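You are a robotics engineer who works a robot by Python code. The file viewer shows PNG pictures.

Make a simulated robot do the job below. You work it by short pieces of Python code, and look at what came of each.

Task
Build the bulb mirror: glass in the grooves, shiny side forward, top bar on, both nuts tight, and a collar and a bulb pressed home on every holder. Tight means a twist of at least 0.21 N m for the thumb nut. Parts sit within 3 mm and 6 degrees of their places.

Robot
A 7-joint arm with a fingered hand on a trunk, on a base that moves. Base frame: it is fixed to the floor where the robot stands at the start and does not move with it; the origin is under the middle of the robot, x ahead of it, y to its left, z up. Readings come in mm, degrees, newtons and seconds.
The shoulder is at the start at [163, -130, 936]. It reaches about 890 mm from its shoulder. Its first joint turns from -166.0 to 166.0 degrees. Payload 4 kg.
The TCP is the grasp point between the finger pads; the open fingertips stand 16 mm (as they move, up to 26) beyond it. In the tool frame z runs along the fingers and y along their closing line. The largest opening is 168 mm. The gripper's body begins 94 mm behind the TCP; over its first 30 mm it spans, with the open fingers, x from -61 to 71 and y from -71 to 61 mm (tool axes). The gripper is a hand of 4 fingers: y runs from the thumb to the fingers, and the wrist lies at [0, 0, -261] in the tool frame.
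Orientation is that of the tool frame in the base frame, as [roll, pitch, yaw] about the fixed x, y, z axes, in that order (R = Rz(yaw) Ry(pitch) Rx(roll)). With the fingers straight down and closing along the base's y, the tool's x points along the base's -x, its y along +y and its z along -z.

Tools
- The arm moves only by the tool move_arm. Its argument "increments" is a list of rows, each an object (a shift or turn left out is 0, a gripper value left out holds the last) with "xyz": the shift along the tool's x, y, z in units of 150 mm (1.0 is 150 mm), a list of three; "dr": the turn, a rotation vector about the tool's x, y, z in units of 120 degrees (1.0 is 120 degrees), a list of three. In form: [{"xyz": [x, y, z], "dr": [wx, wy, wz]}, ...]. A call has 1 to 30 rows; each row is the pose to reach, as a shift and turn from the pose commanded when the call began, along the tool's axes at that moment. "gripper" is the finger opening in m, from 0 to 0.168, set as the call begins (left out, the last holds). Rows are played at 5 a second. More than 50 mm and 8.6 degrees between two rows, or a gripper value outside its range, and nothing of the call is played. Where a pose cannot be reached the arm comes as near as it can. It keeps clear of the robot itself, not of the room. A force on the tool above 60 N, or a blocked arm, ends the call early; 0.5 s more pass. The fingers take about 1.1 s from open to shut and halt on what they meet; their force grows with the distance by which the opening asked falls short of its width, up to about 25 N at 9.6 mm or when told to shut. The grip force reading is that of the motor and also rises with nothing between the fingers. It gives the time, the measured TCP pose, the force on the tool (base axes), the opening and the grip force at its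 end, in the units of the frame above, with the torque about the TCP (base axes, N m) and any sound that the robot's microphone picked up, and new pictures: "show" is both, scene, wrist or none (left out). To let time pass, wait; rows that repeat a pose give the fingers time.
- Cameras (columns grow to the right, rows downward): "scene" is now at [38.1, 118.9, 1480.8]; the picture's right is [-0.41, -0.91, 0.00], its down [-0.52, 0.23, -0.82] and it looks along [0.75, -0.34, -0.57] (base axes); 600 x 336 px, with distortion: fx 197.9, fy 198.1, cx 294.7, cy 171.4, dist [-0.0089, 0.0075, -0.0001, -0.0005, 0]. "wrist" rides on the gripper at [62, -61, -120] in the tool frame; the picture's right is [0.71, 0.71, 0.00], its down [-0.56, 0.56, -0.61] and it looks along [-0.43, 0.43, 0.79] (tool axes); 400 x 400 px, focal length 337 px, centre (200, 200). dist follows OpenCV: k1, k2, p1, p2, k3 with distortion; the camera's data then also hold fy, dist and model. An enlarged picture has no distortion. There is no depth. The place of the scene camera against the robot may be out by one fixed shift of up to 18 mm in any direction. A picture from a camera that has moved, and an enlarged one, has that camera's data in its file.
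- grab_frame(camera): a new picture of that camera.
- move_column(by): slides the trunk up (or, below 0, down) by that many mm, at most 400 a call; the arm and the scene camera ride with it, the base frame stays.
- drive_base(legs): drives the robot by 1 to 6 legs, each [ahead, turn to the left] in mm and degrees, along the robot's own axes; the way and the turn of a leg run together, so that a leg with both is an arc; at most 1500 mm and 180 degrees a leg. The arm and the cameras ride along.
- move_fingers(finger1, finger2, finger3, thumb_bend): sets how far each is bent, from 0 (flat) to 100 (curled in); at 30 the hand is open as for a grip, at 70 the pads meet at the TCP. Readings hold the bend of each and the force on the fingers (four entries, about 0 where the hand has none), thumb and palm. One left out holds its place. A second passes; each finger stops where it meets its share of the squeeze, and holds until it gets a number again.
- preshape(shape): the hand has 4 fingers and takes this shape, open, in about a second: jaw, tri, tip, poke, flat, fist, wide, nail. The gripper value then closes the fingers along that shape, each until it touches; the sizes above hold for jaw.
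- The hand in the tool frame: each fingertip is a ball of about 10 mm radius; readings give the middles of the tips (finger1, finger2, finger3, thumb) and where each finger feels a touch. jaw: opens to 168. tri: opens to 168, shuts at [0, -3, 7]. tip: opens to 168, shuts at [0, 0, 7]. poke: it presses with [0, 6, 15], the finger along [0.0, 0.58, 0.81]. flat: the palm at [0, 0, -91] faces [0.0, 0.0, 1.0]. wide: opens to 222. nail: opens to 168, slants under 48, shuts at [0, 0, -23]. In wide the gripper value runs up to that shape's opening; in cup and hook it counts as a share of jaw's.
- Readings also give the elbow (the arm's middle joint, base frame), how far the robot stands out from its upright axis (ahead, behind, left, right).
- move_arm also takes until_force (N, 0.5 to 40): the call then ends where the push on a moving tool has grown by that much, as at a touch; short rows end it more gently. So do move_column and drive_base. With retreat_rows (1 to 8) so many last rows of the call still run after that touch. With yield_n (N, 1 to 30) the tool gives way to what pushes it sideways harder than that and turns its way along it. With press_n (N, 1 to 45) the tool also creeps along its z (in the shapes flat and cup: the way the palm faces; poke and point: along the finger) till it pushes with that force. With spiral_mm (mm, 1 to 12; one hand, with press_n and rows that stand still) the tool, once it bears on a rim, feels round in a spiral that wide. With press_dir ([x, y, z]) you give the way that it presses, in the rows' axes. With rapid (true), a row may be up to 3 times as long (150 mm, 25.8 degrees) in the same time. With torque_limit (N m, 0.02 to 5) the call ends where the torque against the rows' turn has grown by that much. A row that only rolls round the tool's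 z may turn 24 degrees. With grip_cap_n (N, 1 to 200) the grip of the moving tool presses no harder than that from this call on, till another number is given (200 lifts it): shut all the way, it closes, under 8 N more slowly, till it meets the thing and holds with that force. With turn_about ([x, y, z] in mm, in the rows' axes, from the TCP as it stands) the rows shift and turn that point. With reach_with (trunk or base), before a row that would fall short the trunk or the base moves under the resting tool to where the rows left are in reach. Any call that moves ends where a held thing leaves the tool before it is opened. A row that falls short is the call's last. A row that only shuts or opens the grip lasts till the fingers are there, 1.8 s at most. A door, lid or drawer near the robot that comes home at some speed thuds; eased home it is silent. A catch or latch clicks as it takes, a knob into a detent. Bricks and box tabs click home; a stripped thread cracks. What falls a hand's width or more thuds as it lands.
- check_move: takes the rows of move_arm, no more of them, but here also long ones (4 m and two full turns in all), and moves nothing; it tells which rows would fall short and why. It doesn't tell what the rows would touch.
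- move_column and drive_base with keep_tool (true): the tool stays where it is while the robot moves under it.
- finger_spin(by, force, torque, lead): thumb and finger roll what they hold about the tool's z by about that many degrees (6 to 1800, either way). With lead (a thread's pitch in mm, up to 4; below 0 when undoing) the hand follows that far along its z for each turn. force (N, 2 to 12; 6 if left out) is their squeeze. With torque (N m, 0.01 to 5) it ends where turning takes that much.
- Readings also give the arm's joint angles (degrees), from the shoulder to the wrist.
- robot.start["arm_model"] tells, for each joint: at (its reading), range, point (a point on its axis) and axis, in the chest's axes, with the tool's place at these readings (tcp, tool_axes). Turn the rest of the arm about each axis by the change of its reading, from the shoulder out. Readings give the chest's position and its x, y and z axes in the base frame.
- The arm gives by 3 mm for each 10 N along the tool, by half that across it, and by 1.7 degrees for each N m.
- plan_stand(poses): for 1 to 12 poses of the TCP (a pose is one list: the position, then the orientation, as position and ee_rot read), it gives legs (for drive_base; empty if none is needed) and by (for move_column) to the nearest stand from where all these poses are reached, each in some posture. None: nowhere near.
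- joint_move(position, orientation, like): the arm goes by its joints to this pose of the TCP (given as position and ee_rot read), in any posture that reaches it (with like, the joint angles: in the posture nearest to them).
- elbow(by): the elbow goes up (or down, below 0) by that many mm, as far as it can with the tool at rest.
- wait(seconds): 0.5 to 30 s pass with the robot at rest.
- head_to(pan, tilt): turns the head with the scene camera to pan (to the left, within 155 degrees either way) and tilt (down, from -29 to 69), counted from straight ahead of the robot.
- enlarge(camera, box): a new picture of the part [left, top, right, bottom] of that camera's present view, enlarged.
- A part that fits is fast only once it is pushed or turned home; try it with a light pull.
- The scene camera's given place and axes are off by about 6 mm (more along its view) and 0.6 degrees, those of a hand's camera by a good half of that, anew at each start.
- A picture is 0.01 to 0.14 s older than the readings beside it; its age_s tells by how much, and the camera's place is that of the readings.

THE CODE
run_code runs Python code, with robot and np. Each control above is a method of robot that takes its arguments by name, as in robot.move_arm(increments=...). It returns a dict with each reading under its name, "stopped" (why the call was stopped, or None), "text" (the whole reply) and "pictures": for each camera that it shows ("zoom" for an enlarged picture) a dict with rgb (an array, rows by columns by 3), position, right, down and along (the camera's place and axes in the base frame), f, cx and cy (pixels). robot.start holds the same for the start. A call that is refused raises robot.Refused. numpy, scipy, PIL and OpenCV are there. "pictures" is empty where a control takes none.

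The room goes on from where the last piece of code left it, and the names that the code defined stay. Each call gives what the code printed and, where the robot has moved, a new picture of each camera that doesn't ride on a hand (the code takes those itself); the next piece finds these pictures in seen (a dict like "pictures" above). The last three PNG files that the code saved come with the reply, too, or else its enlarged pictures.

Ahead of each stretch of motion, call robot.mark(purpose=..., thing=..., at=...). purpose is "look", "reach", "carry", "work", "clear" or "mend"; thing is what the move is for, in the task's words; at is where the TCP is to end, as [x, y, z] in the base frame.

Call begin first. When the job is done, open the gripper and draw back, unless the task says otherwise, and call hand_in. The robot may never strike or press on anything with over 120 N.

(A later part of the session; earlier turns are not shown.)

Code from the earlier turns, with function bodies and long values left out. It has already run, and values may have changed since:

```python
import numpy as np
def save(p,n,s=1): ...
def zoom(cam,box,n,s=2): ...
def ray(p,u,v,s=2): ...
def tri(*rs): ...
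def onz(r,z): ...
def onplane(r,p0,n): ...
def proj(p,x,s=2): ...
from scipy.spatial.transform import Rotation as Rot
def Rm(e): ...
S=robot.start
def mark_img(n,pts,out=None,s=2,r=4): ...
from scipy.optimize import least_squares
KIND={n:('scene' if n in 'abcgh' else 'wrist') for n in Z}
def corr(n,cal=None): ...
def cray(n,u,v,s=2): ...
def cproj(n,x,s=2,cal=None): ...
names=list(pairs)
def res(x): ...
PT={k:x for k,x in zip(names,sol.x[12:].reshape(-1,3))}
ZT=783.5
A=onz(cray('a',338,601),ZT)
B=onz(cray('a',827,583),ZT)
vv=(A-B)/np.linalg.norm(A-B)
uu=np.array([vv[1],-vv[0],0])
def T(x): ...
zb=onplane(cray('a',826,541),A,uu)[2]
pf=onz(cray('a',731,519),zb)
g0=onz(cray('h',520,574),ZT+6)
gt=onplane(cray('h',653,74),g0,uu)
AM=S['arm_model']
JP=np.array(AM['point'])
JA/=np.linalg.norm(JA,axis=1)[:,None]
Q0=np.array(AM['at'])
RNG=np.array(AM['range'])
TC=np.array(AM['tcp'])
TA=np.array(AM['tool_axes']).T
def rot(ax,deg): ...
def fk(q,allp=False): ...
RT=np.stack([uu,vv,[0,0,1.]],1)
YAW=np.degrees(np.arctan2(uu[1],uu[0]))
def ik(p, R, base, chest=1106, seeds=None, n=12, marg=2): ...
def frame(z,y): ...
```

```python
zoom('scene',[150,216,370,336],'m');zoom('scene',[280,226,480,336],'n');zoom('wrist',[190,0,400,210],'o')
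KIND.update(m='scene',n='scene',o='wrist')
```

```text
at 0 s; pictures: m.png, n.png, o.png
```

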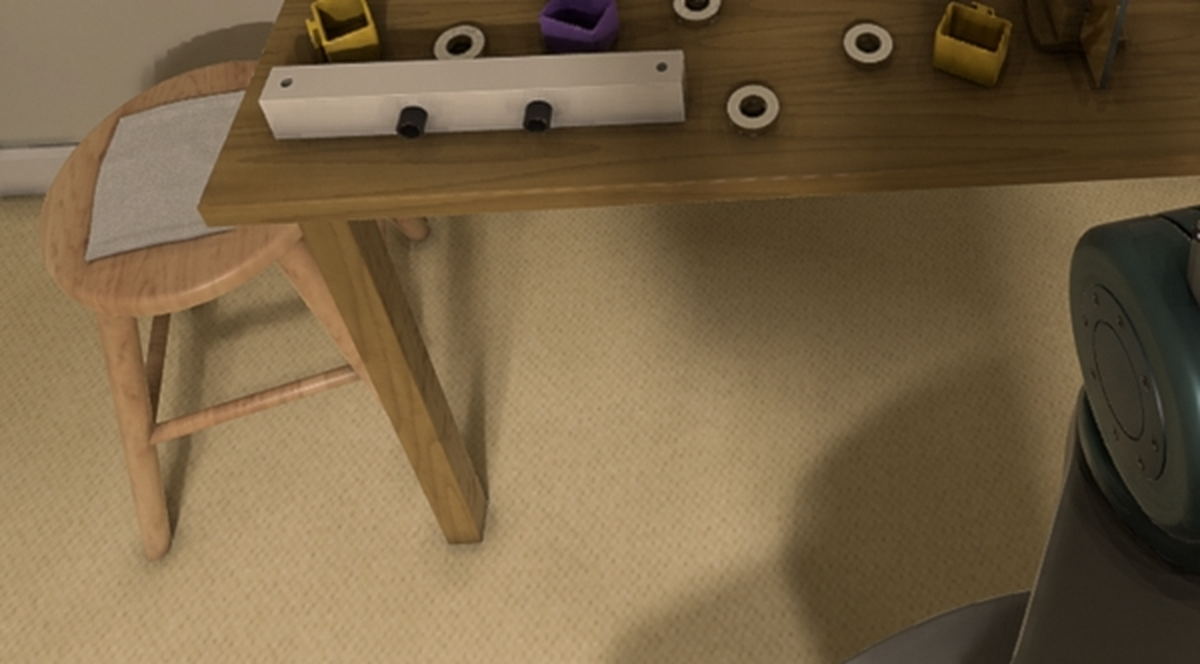

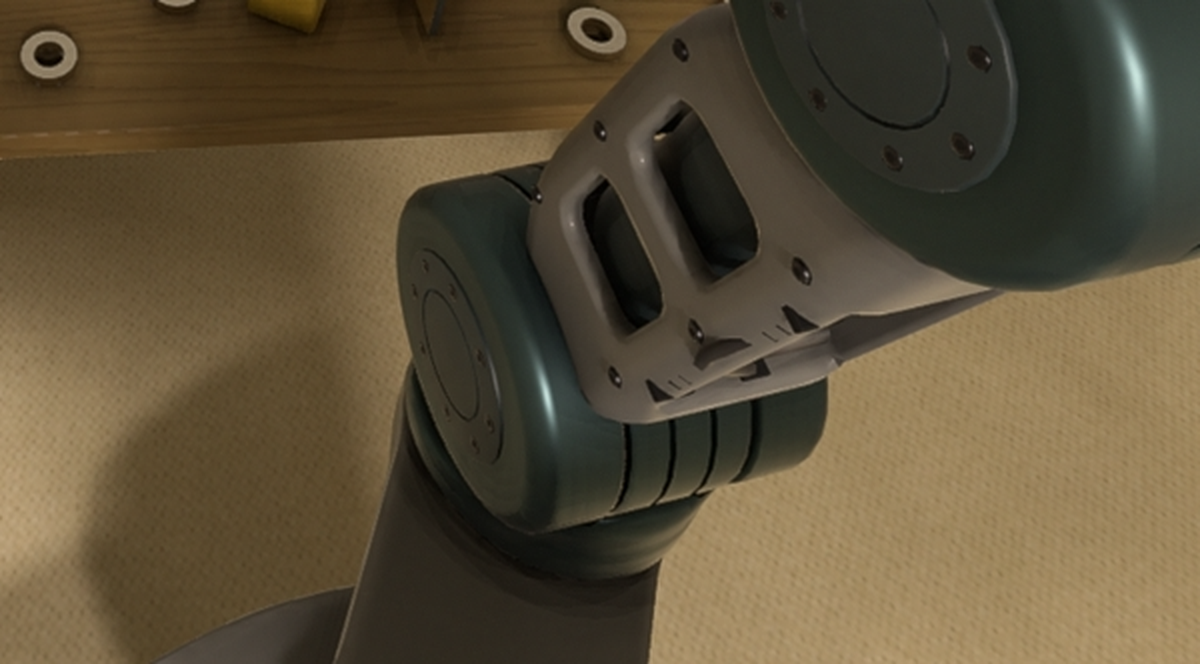

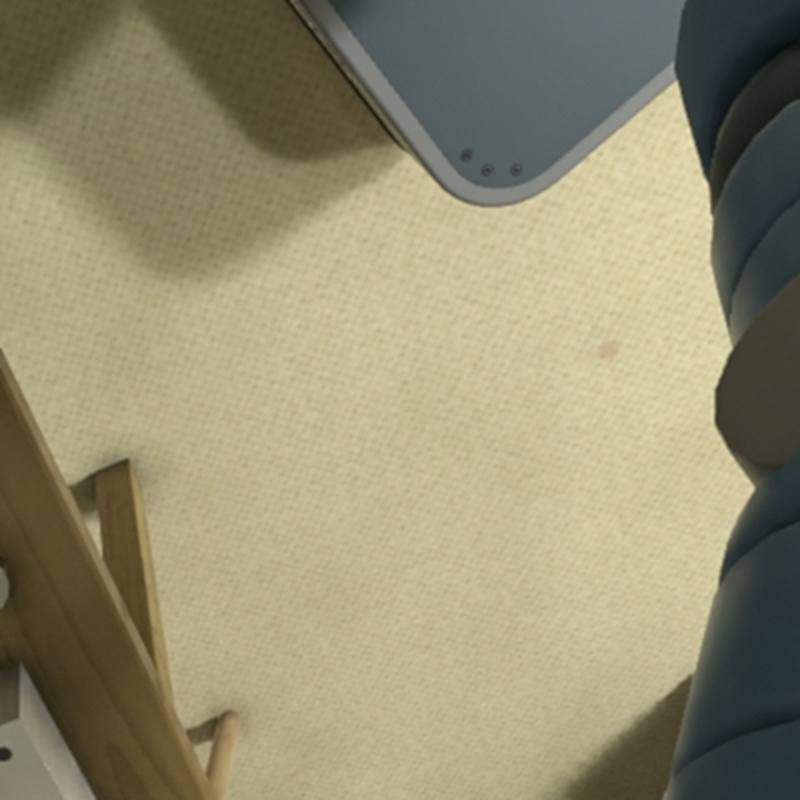

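```python
for q in [(448,544),(481,541),(488,500)]: print('leg',T(onz(cray('m',*q),0)),onz(cray('m',*q),0))
for q in [(98,474),(129,460)]: print('leg w',T(onz(cray('o',*q),0)))
print('stool leg',T(onz(cray('m',157,555),0)),T(onz(cray('m',417,235),0)))
print('table corner',T(onz(cray('m',199,207),ZT)),T(onz(cray('m',1190,160),ZT)))
for z in [100,200,300]:
    print(z,[onz(cray('o',*q),z) for q in [(290,0),(440,180),(500,206),(670,85)]])
for z in [600,700,780,820]:
    print('trunk',z,[onz(cray('n',*q),z) for q in [(160,662),(250,610),(350,588)]])
print(robot.plan_stand.__doc__)
def pose_w(p,R): return list(RT@np.array(p,float))+list(Rot.from_matrix(RT@R).as_euler('xyz',degrees=True))
for z in (1200,1240,1260):
    print(z,robot.plan_stand(poses=[pose_w([860,307,z],frame([0,0,-1],[1,1,0]))])['text'])
```

```text
leg [508.9 495.7   0. ] [650.8 284.9   0. ]
leg [509.6 458.    0. ] [638.2 249.4   0. ]
leg [551.4 456.9   0. ] [676.9 233.6   0. ]
leg w [543.4 464.6   0. ]
leg w [507.  463.3   0. ]
stool leg [518.3 827.    0. ] [898.6 614.8   0. ]
table corner [443.1 512.7 783.5] [ 438.3 -180.7  783.5]
100 [array([254.3,  18.3, 100. ]), array([246.6, 215.7, 100. ]), array([221.8, 270.5, 100. ]), array([ 70.8, 287.9, 100. ])]
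200 [array([257. ,  -2.9, 200. ]), array([250. , 177.7, 200. ]), array([227.3, 227.8, 200. ]), array([ 89.1, 243.7, 200. ])]
300 [array([259.7, -24.2, 300. ]), array([253.3, 139.7, 300. ]), array([232.8, 185.1, 300. ]), array([107.4, 199.5, 300. ])]
trunk 600 [array([231.7,  -2.9, 600. ]), array([231.7, -63. , 600. ]), array([ 216.5, -123.7,  600. ])]
trunk 700 [array([209.7,  12.7, 700. ]), array([209.7, -40.5, 700. ]), array([196.2, -94.1, 700. ])]
trunk 780 [array([192.1,  25.1, 780. ]), array([192.1, -22.5, 780. ]), array([180. , -70.5, 780. ])]
trunk 820 [array([183.2,  31.4, 820. ]), array([183.3, -13.4, 820. ]), array([171.9, -58.6, 820. ])]
None
1200 legs: None
by: None
1240 legs: None
by: None
1260 legs: None
by: None
at 0 s; pictures: scene
```

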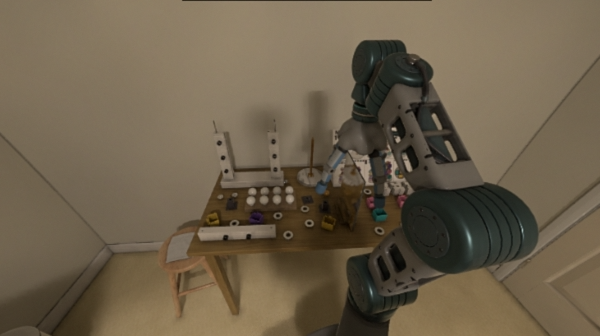

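```python
def ps(lst):
    r=robot.plan_stand(poses=[pose_w(p,R) for p,R in lst]); return r['legs'],r['by']
D=frame([0,0,-1],[1,1,0])
for p in [(860,307,1000),(860,307,1100),(860,307,1140),(860,444,1140),(860,174,1140),(860,307,1170),(600,-134,1200),(600,-134,1240)]:
    print(p,ps([(p,D)]))
for t in (5,10,20,30,45):
    a=np.radians(t)
    print(t,ps([((860-180*np.sin(a),307,1085+180*np.cos(a)),frame([np.sin(a),0,-np.cos(a)],[1,1,0]))]))
for t in (30,45,60,90):
    a=np.radians(t)
    print('v',t,ps([((860,307,1300),frame([0,np.sin(a),-np.cos(a)],[1,0,0]))]))
```

```text
(860, 307, 1000) ([[0.0, 26.6], [335.4, 0.0], [0.0, 3.4]], 0.0)
(860, 307, 1100) (None, None)
(860, 307, 1140) (None, None)
(860, 444, 1140) (None, None)
(860, 174, 1140) (None, None)
(860, 307, 1170) (None, None)
(600, -134, 1200) (None, None)
(600, -134, 1240) (None, None)
5 (None, None)
10 (None, None)
20 (None, None)
30 ([[0.0, 36.9], [375.0, 0.0], [0.0, -36.9]], 0.0)
45 ([[0.0, 36.9], [375.0, 0.0], [0.0, -36.9]], 0.0)
v 30 (None, None)
v 45 (None, None)
v 60 (None, None)
code12:11: UserWarning: Gimbal lock detected. Setting third angle to zero since it is not possible to uniquely determine all angles.
  print('v',t,ps([((860,307,1300),frame([0,np.sin(a),-np.cos(a)],[1,0,0]))]))
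v 90 (None, None)
at 0 s; pictures: scene
```

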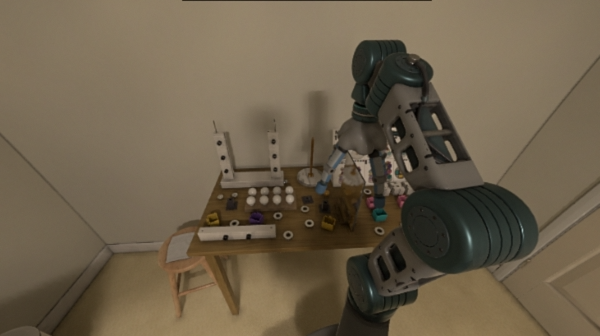

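```python
robot.mark(purpose='reach',thing='glass',at=[347.6,-170.3,1249])
r=robot.move_column(by=90);print(r['text'])
robot.mark(purpose='look',thing='table edge and trunk',at=[347.6,-170.3,1249])
r=robot.head_to(pan=-5,tilt=56);print(r['text'])
print({a:b for a,b in r['pictures']['scene'].items() if a!='rgb'})
save(r['pictures']['scene'],'s.png',2)
```

```text
clock: 1.6
position: [347.6, -170.5, 1247.1]
ee_rot: [-179.9, 0.0, -179.9]
wrist_force: [-0.2, 1.0, 0.5]
wrist_torque: [0.0, 0.0, -0.03]
width: 168.0
gripper_force: 0.0
shape: jaw
bend: [30.0, 30.0, 30.0, 30.0]
finger forces: [0.1, 0.0, 0.0, 0.0, 0.1, 0.1]
fingertips: [[92.8, -0.1, 8.0], [0.3, 92.9, 6.7], [-93.6, -0.3, 6.3], [-0.2, -92.8, 7.9]]
joint angles: [51.5, -39.0, -21.3, 88.4, 0.0, 112.9, -102.5]
elbow: [103.7, -115.8, 1360.6]
trunk travel left (down, up): [-590.0, 0.0]
robot x, y, heading: [-1.0, 1.9, 0.0]
stands out: [452.0, 255.0, 267.0, 276.0]
chest position: [-0.4, -0.1, 1105.5]
chest axes: [[1.0, 0.0, -0.0001], [0.0, 1.0, 0.0], [0.0001, 0.0, 1.0]]
head pan, tilt: [-24.2, 35.0]
clock: 2.9
position: [347.4, -170.4, 1247.4]
ee_rot: [-179.9, 0.0, -179.9]
wrist_force: [0.2, 0.5, 0.9]
wrist_torque: [0.01, 0.01, 0.02]
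width: 168.0
gripper_force: 0.1
shape: jaw
bend: [30.0, 30.0, 30.0, 30.0]
finger forces: [0.1, 0.1, 0.0, 0.0, 0.0, 0.0]
fingertips: [[92.8, -0.1, 8.0], [0.3, 92.9, 6.7], [-93.6, -0.3, 6.3], [-0.2, -92.8, 7.9]]
joint angles: [51.5, -39.0, -21.3, 88.3, 0.0, 112.9, -102.5]
elbow: [103.7, -115.8, 1360.6]
trunk travel left (down, up): [-590.0, 0.0]
robot x, y, heading: [-1.0, 1.9, 0.0]
stands out: [452.0, 255.0, 267.0, 276.0]
chest position: [-0.5, -0.1, 1105.5]
chest axes: [[1.0, 0.0, 0.0], [0.0, 1.0, 0.0], [0.0, 0.0, 1.0]]
head pan, tilt: [-5.1, 56.1]
{'position': array([  23.9,  155.5, 1535. ]), 'right': array([-0.0882, -0.9961,  0.    ]), 'down': array([-0.8264,  0.0732, -0.5583]), 'along': array([ 0.5561, -0.0492, -0.8297]), 'f': 197.9, 'cx': 294.7, 'cy': 171.4, 'fy': 198.1, 'dist': array([-0.0089,  0.0075, -0.0001, -0.0005,  0.    ]), 'model': 'radial', 'age_s': 0.045}
at 3 s; pictures: scene, s.png
```

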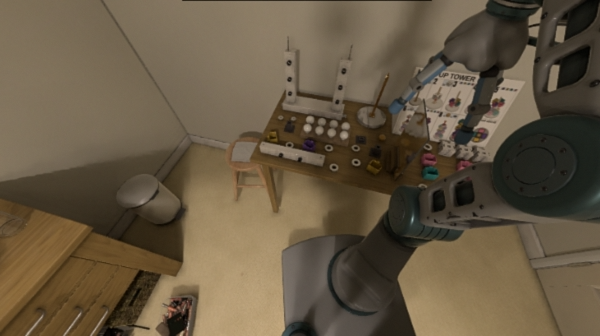

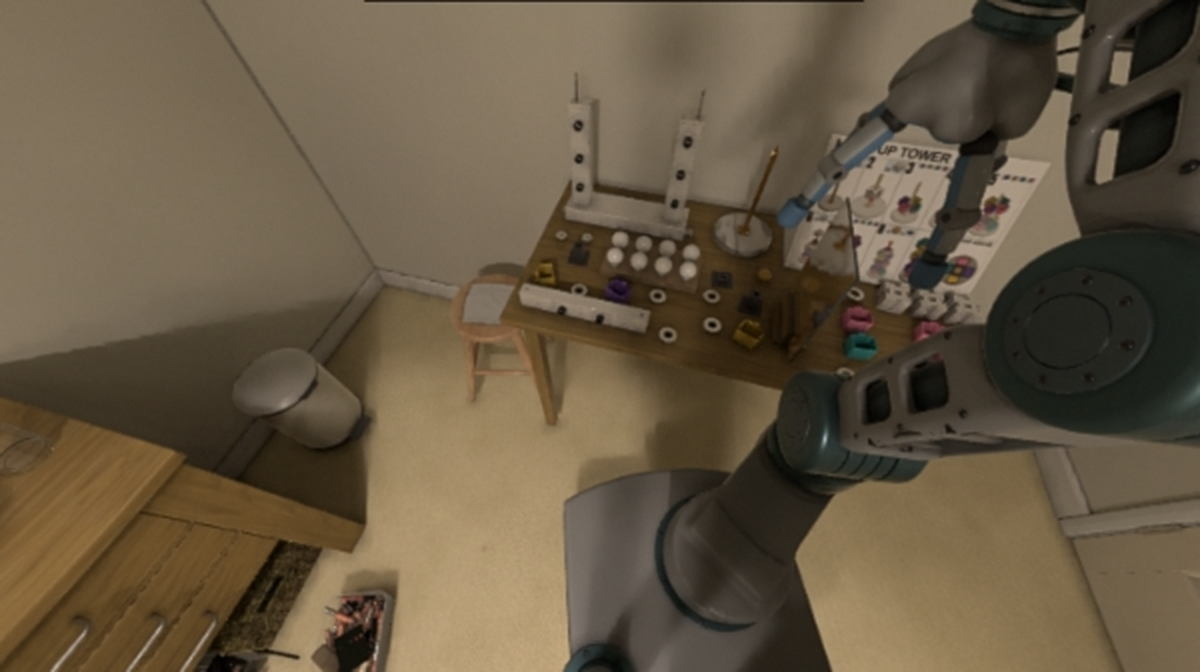

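```python
def zs(box,n,s=2):
    zoom('scene',box,n,s);KIND[n]='scene'
def zw(box,n,s=2):
    zoom('wrist',box,n,s);KIND[n]='wrist'
zs([260,220,440,336],'p');zs([250,100,370,175],'q');zs([270,30,370,120],'r')
mark_img('p',[(60,0,z) for z in range(800,1000,20)])
```

```text
at 3 s; pictures: q.png, r.png, p.png
```

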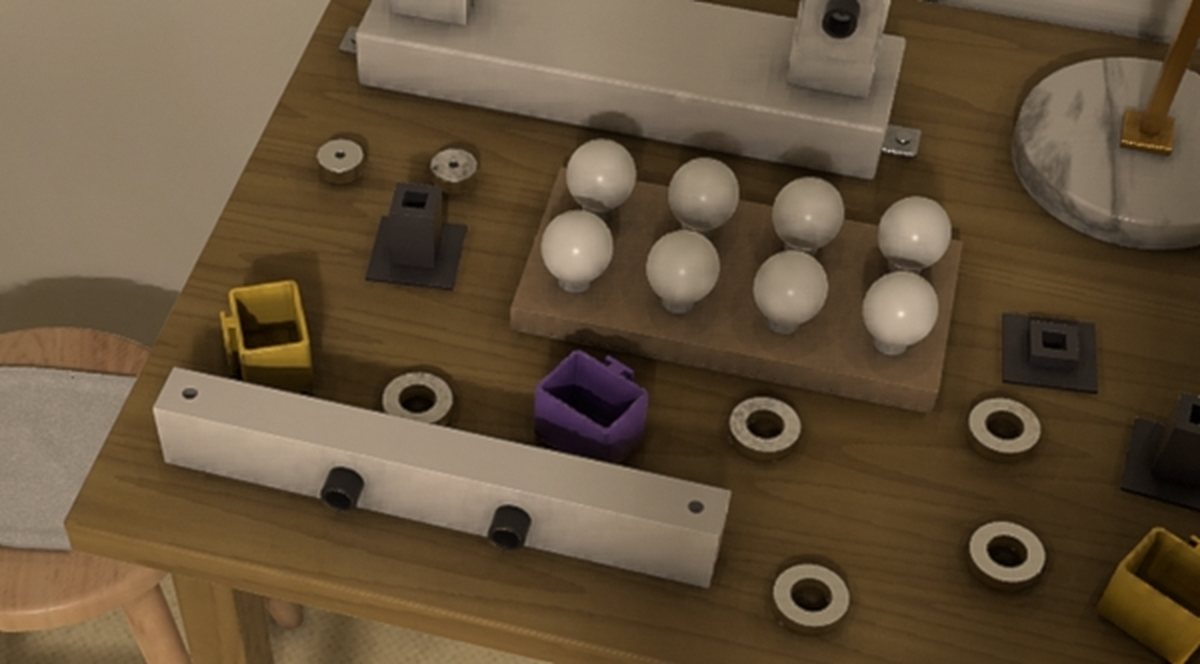

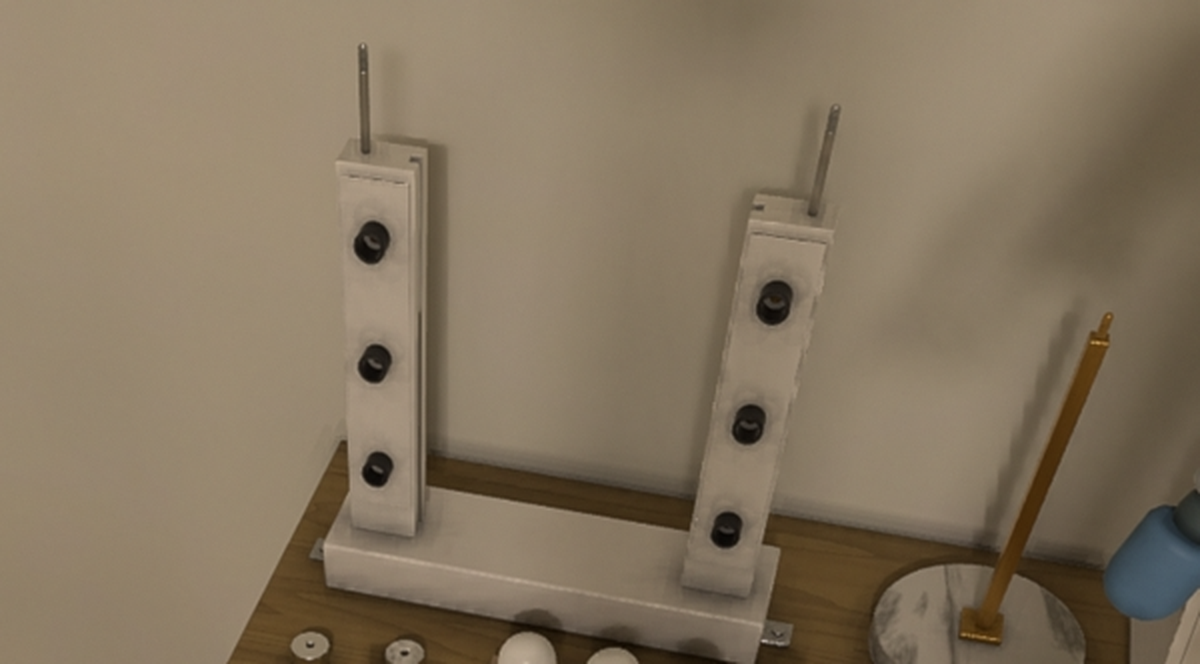

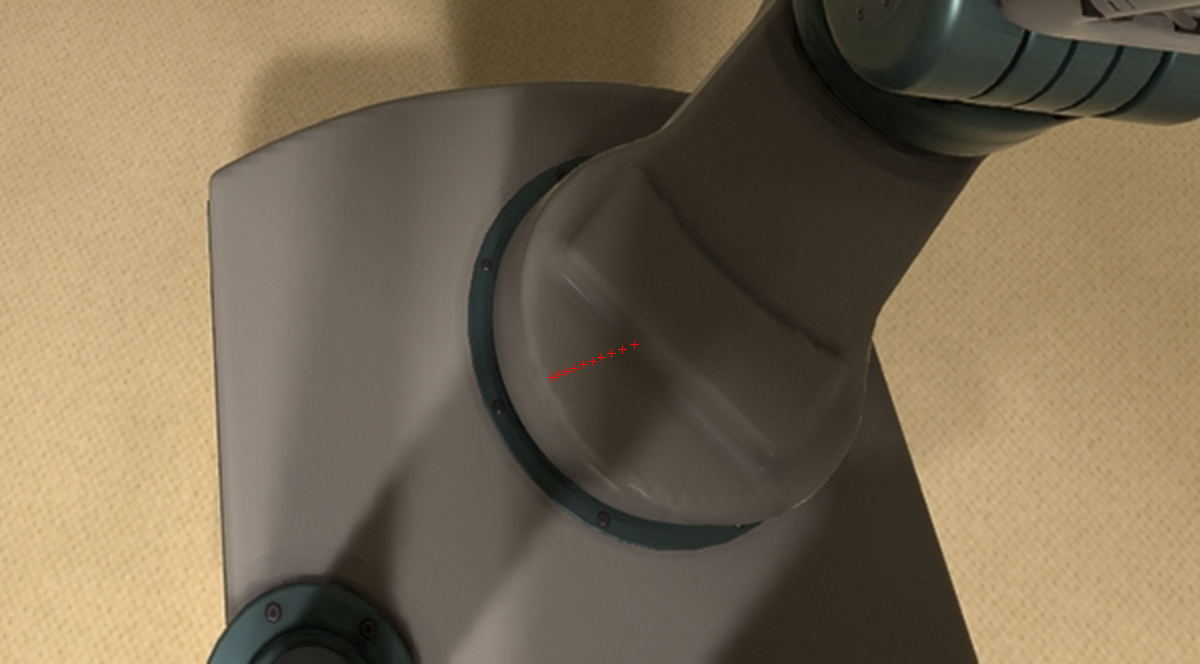

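```python
for z in (900,946):
    print(z,[onz(cray('p',*q),z) for q in [(212,175),(400,99),(560,83),(690,92),(875,340),(977,660),(226,620),(470,310),(670,549),(560,168)]])
def tiltu(t): 
    a=np.radians(t);return [np.sin(a),0,-np.cos(a)]
for base in [(245,180,0),(245,170,10),(240,250,0),(235,300,0)]:
    out=[]
    for t,zb in [(8,1095),(7,1090),(6,1085),(5,1075),(3,1060),(0,1030)]:
        a=np.radians(t);p=(860-180*np.sin(a),307,zb+180*np.cos(a))
        e,q=ik(p,frame(tiltu(t),[1,1,0]),base,n=3,marg=1.5);out.append(round(e,1))
    for p in [(860,444,1150),(860,174,1150),(603,-134,1000),(735,-286,790),(522,-362,790),(736,456,790)]:
        e,q=ik(p,D,base,n=3,marg=1.5);out.append(round(e,1))
    print(base,out)
```

```text
900 [array([148.2, 192.5, 900. ]), array([178.2,  89.7, 900. ]), array([179.2,   1.9, 900. ]), array([168.4, -67.1, 900. ]), array([  45. , -122.5,  900. ]), array([ -74.9, -120.6,  900. ]), array([-33.7, 196. , 900. ]), array([ 74.8,  70.2, 900. ]), array([-26.2,  -1.2, 900. ]), array([136. ,  11.6, 900. ])]
946 [array([138.4, 190.7, 946. ]), array([166.2,  95.6, 946. ]), array([167.1,  14.3, 946. ]), array([157.1, -49.5, 946. ]), array([  42.9, -100.8,  946. ]), array([-68. , -99.1, 946. ]), array([-29.9, 194. , 946. ]), array([ 70.5,  77.5, 946. ]), array([-23. ,  11.4, 946. ]), array([127.1,  23.4, 946. ])]
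(245, 180, 0) [np.float64(4.9), np.float64(5.9), np.float64(7.0), np.float64(5.4), np.float64(5.1), np.float64(1.4), np.float64(0.0), np.float64(0.0), np.float64(0.0), np.float64(0.0), np.float64(0.0), np.float64(0.0)]
(245, 170, 10) [np.float64(5.1), np.float64(6.1), np.float64(7.2), np.float64(5.7), np.float64(5.4), np.float64(1.7), np.float64(0.0), np.float64(0.0), np.float64(0.0), np.float64(0.0), np.float64(0.0), np.float64(0.0)]
(240, 250, 0) [np.float64(2.6), np.float64(3.6), np.float64(4.7), np.float64(3.2), np.float64(2.9), np.float64(0.0), np.float64(0.0), np.float64(0.0), np.float64(0.0), np.float64(0.0), np.float64(0.0), np.float64(0.0)]
(235, 300, 0) [np.float64(2.9), np.float64(4.0), np.float64(5.2), np.float64(3.7), np.float64(3.5), np.float64(0.0), np.float64(0.0), np.float64(0.0), np.float64(0.0), np.float64(9.9), np.float64(0.0), np.float64(0.0)]
at 3 s; pictures: none, as the robot has not moved
```

```python
from scipy.optimize import fsolve
def arc(s,legs):
    x,y,h=s
    for a,t in legs:
        tr=np.radians(t);hr=np.radians(h)
        c=a*np.sinc(tr/2/np.pi); x+=c*np.cos(hr+tr/2);y+=c*np.sin(hr+tr/2);h+=t
    return np.array([x,y,h])
goal=RT@np.array([240,172,0]);print(goal)
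f=lambda v: arc((0,0,0),[(v[0],v[1]),(v[0],YAW-v[1])])[:2]-goal[:2]
v=fsolve(f,[150,40]);legs=[[float(v[0]),float(v[1])],[float(v[0]),float(YAW-v[1])]];print(legs)
hp=goal+RT@np.array([347.6,-170.3,1247])
robot.mark(purpose='reach',thing='glass',at=[float(a) for a in hp])
r=robot.drive_base(legs=legs);print(r['text'])
save(r['pictures']['scene'],'s.png',2)
w=robot.grab_frame(camera='wrist');save(w['pictures']['wrist'],'w.png',2)
```

```text
[285.17538246  76.54411302   0.        ]
[[153.34613327598646, 40.21263285953145], [153.34613327598646, -60.81587393294879]]
clock: 7.8
position: [543.1, -211.4, 1247.4]
ee_rot: [180.0, 0.0, 158.3]
wrist_force: [-0.5, 0.4, 0.1]
wrist_torque: [0.03, -0.02, 0.02]
width: 168.0
gripper_force: 0.0
shape: jaw
bend: [30.0, 30.0, 30.0, 30.0]
finger forces: [0.0, 0.0, 0.0, 0.1, 0.1, 0.1]
fingertips: [[92.8, -0.1, 8.0], [0.3, 92.9, 6.7], [-93.6, -0.3, 6.3], [-0.2, -92.8, 7.9]]
joint angles: [51.5, -39.0, -21.2, 88.3, 0.1, 112.9, -102.6]
elbow: [337.7, -73.6, 1363.4]
trunk travel left (down, up): [-590.0, 0.0]
robot x, y, heading: [283.3, 78.3, -21.7]
stands out: [452.0, 260.0, 267.0, 276.0]
chest position: [284.9, 75.5, 1106.4]
chest axes: [[0.9291, -0.3699, 0.0001], [0.3699, 0.9291, 0.0], [-0.0001, 0.0, 1.0]]
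head pan, tilt: [-5.1, 56.1]
at 8 s; pictures: scene, s.png, w.png
```

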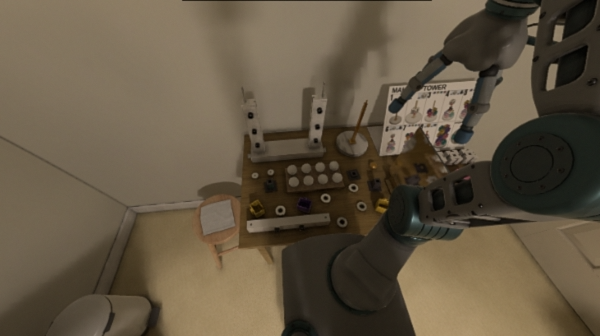

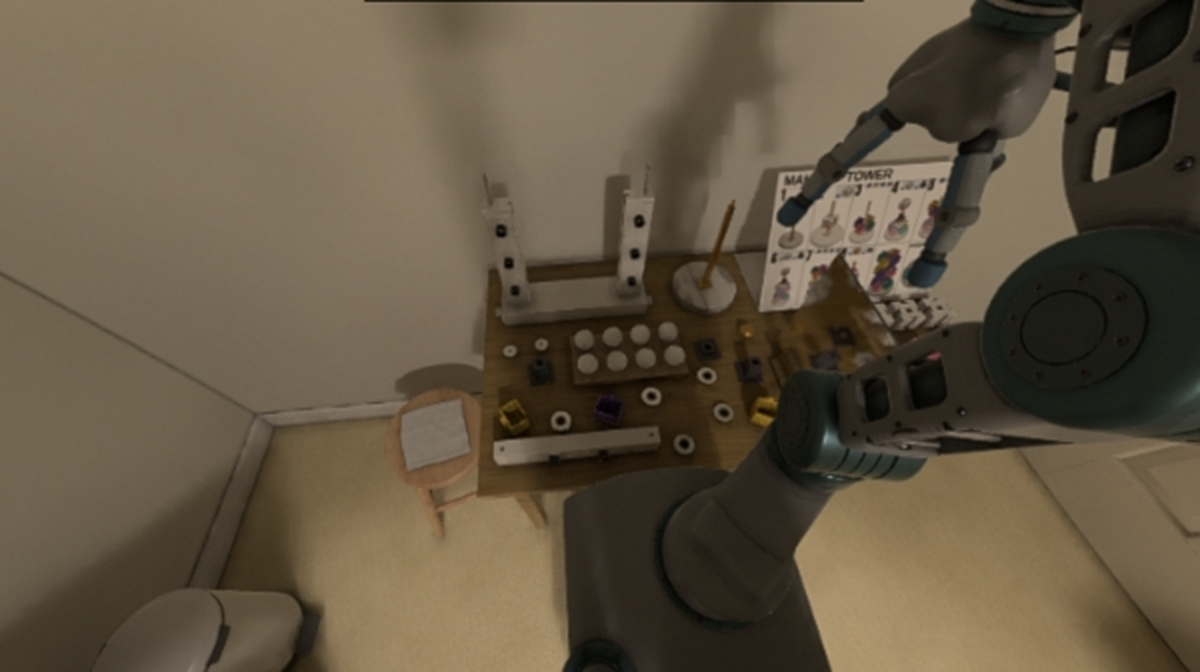

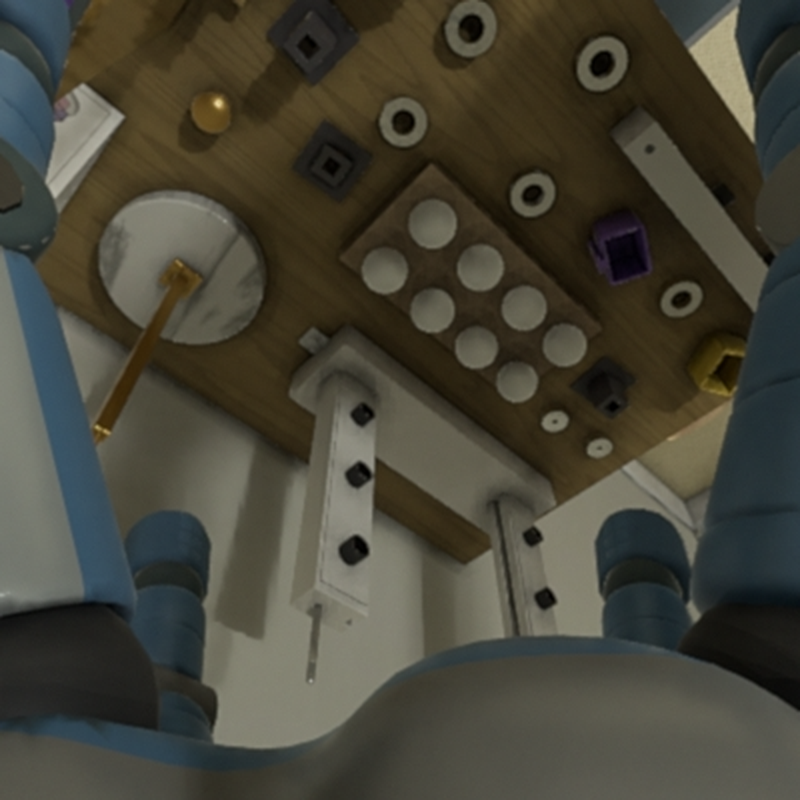

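```python
zs([240,155,380,235],'s1');zw([180,0,370,190],'w1');zw([165,90,325,250],'w2')
```

```text
at 8 s; pictures: s1.png, w1.png, w2.png
```

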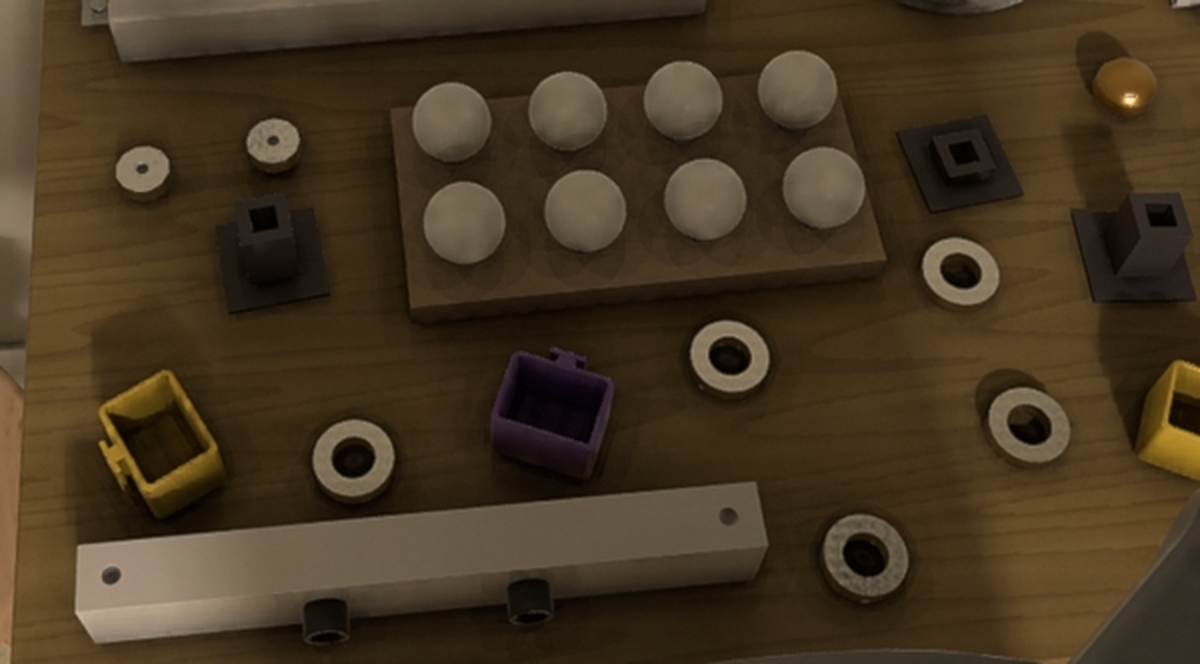

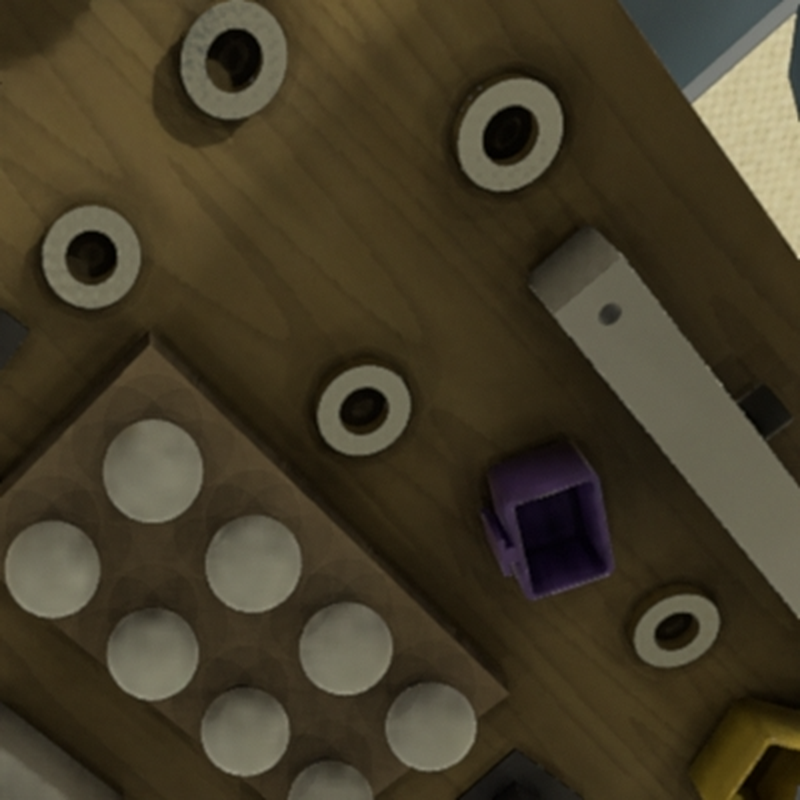

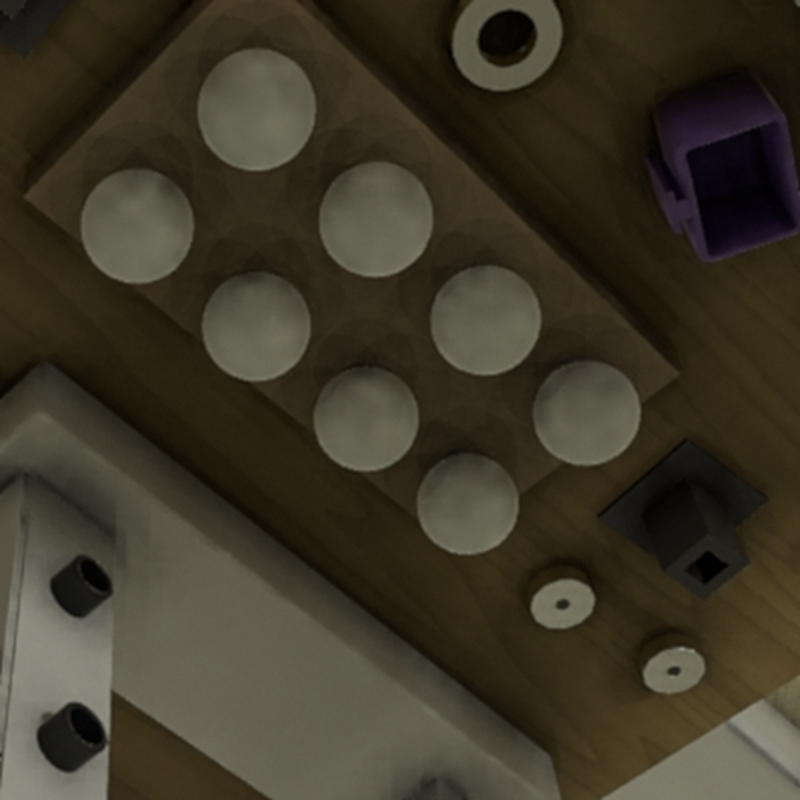

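```python
zs([228,80,280,115],'s2');zs([295,78,347,113],'s3');zw([125,255,215,345],'w3')
```

```text
at 8 s; pictures: s2.png, s3.png, w3.png
```

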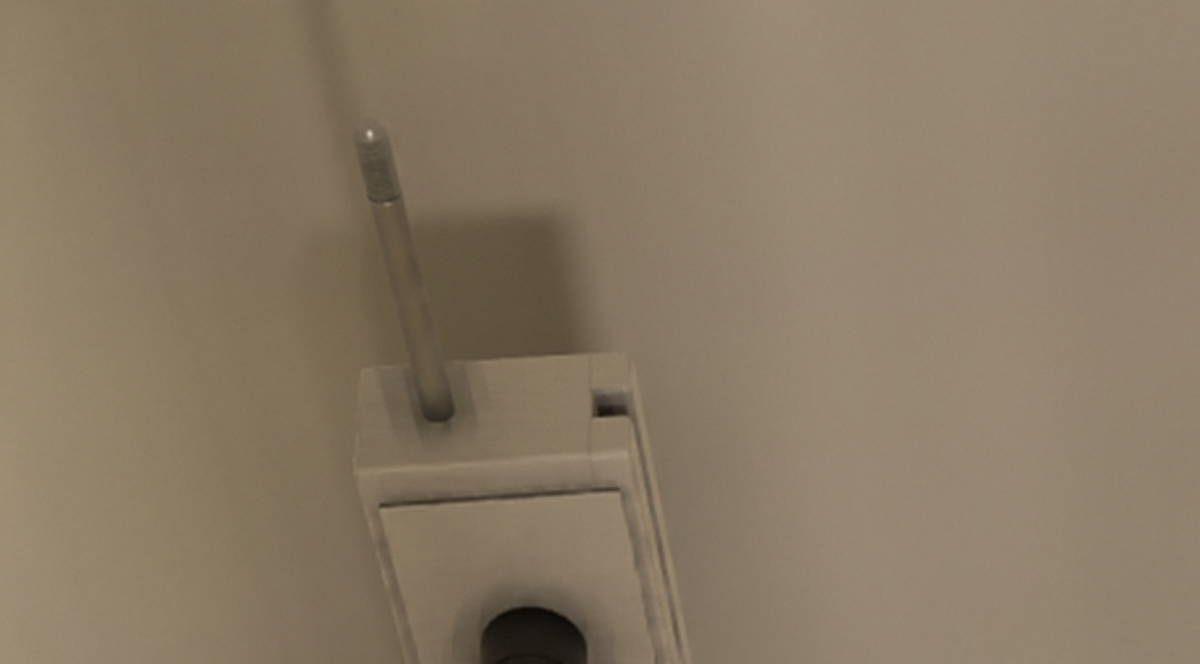

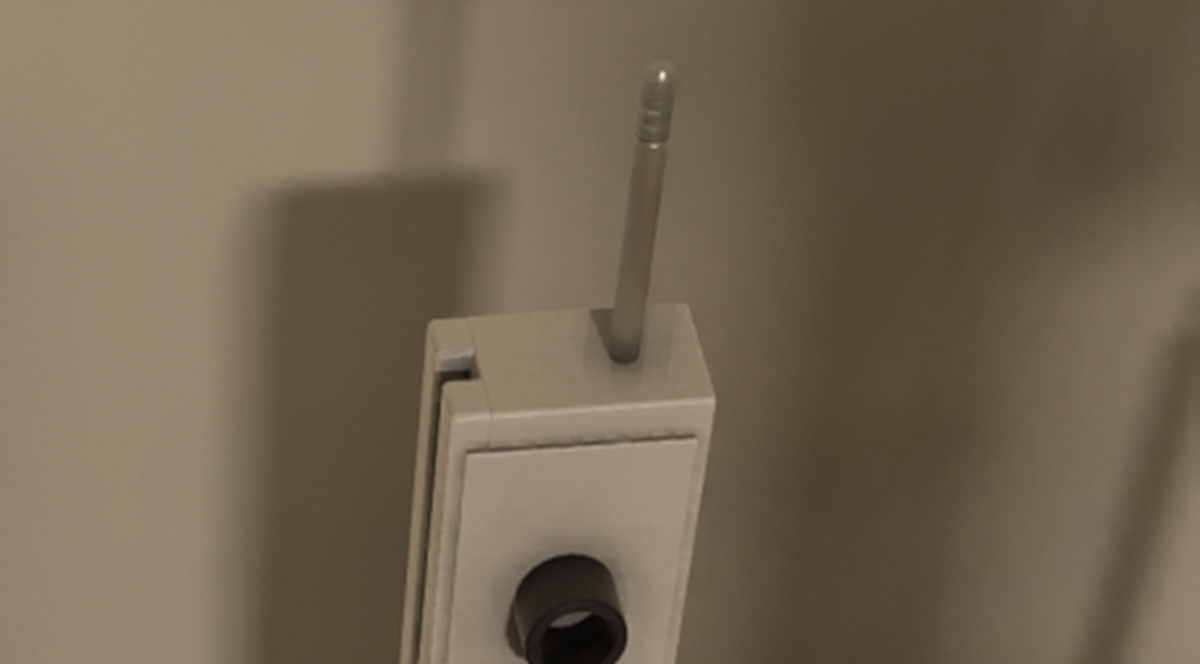

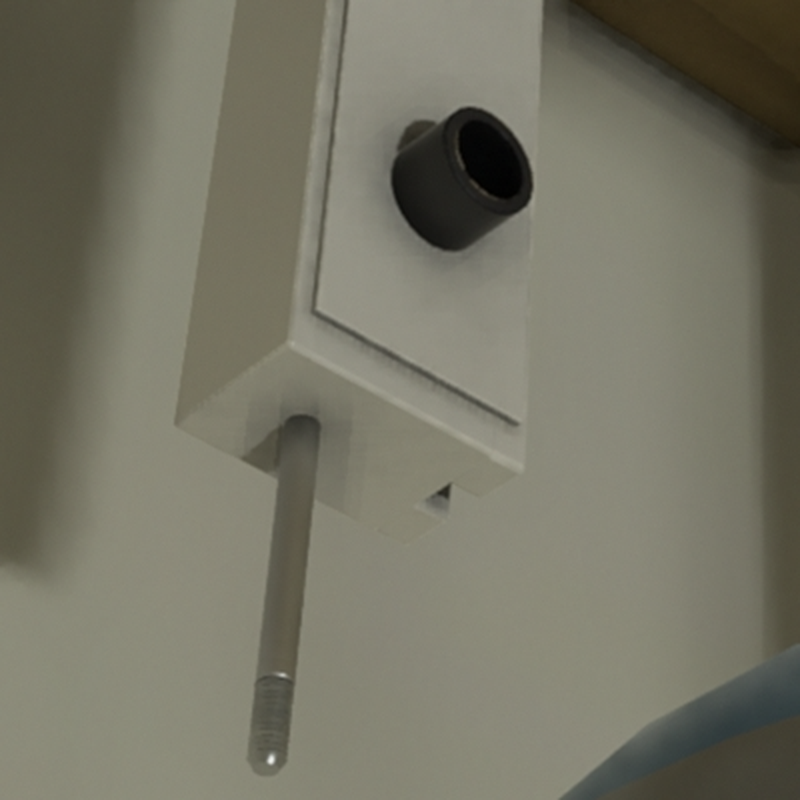

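```python
zs([235,100,345,165],'s4');zw([140,160,300,320],'w4');zs([370,120,470,195],'s5')
```

```text
at 8 s; pictures: s4.png, w4.png, s5.png
```

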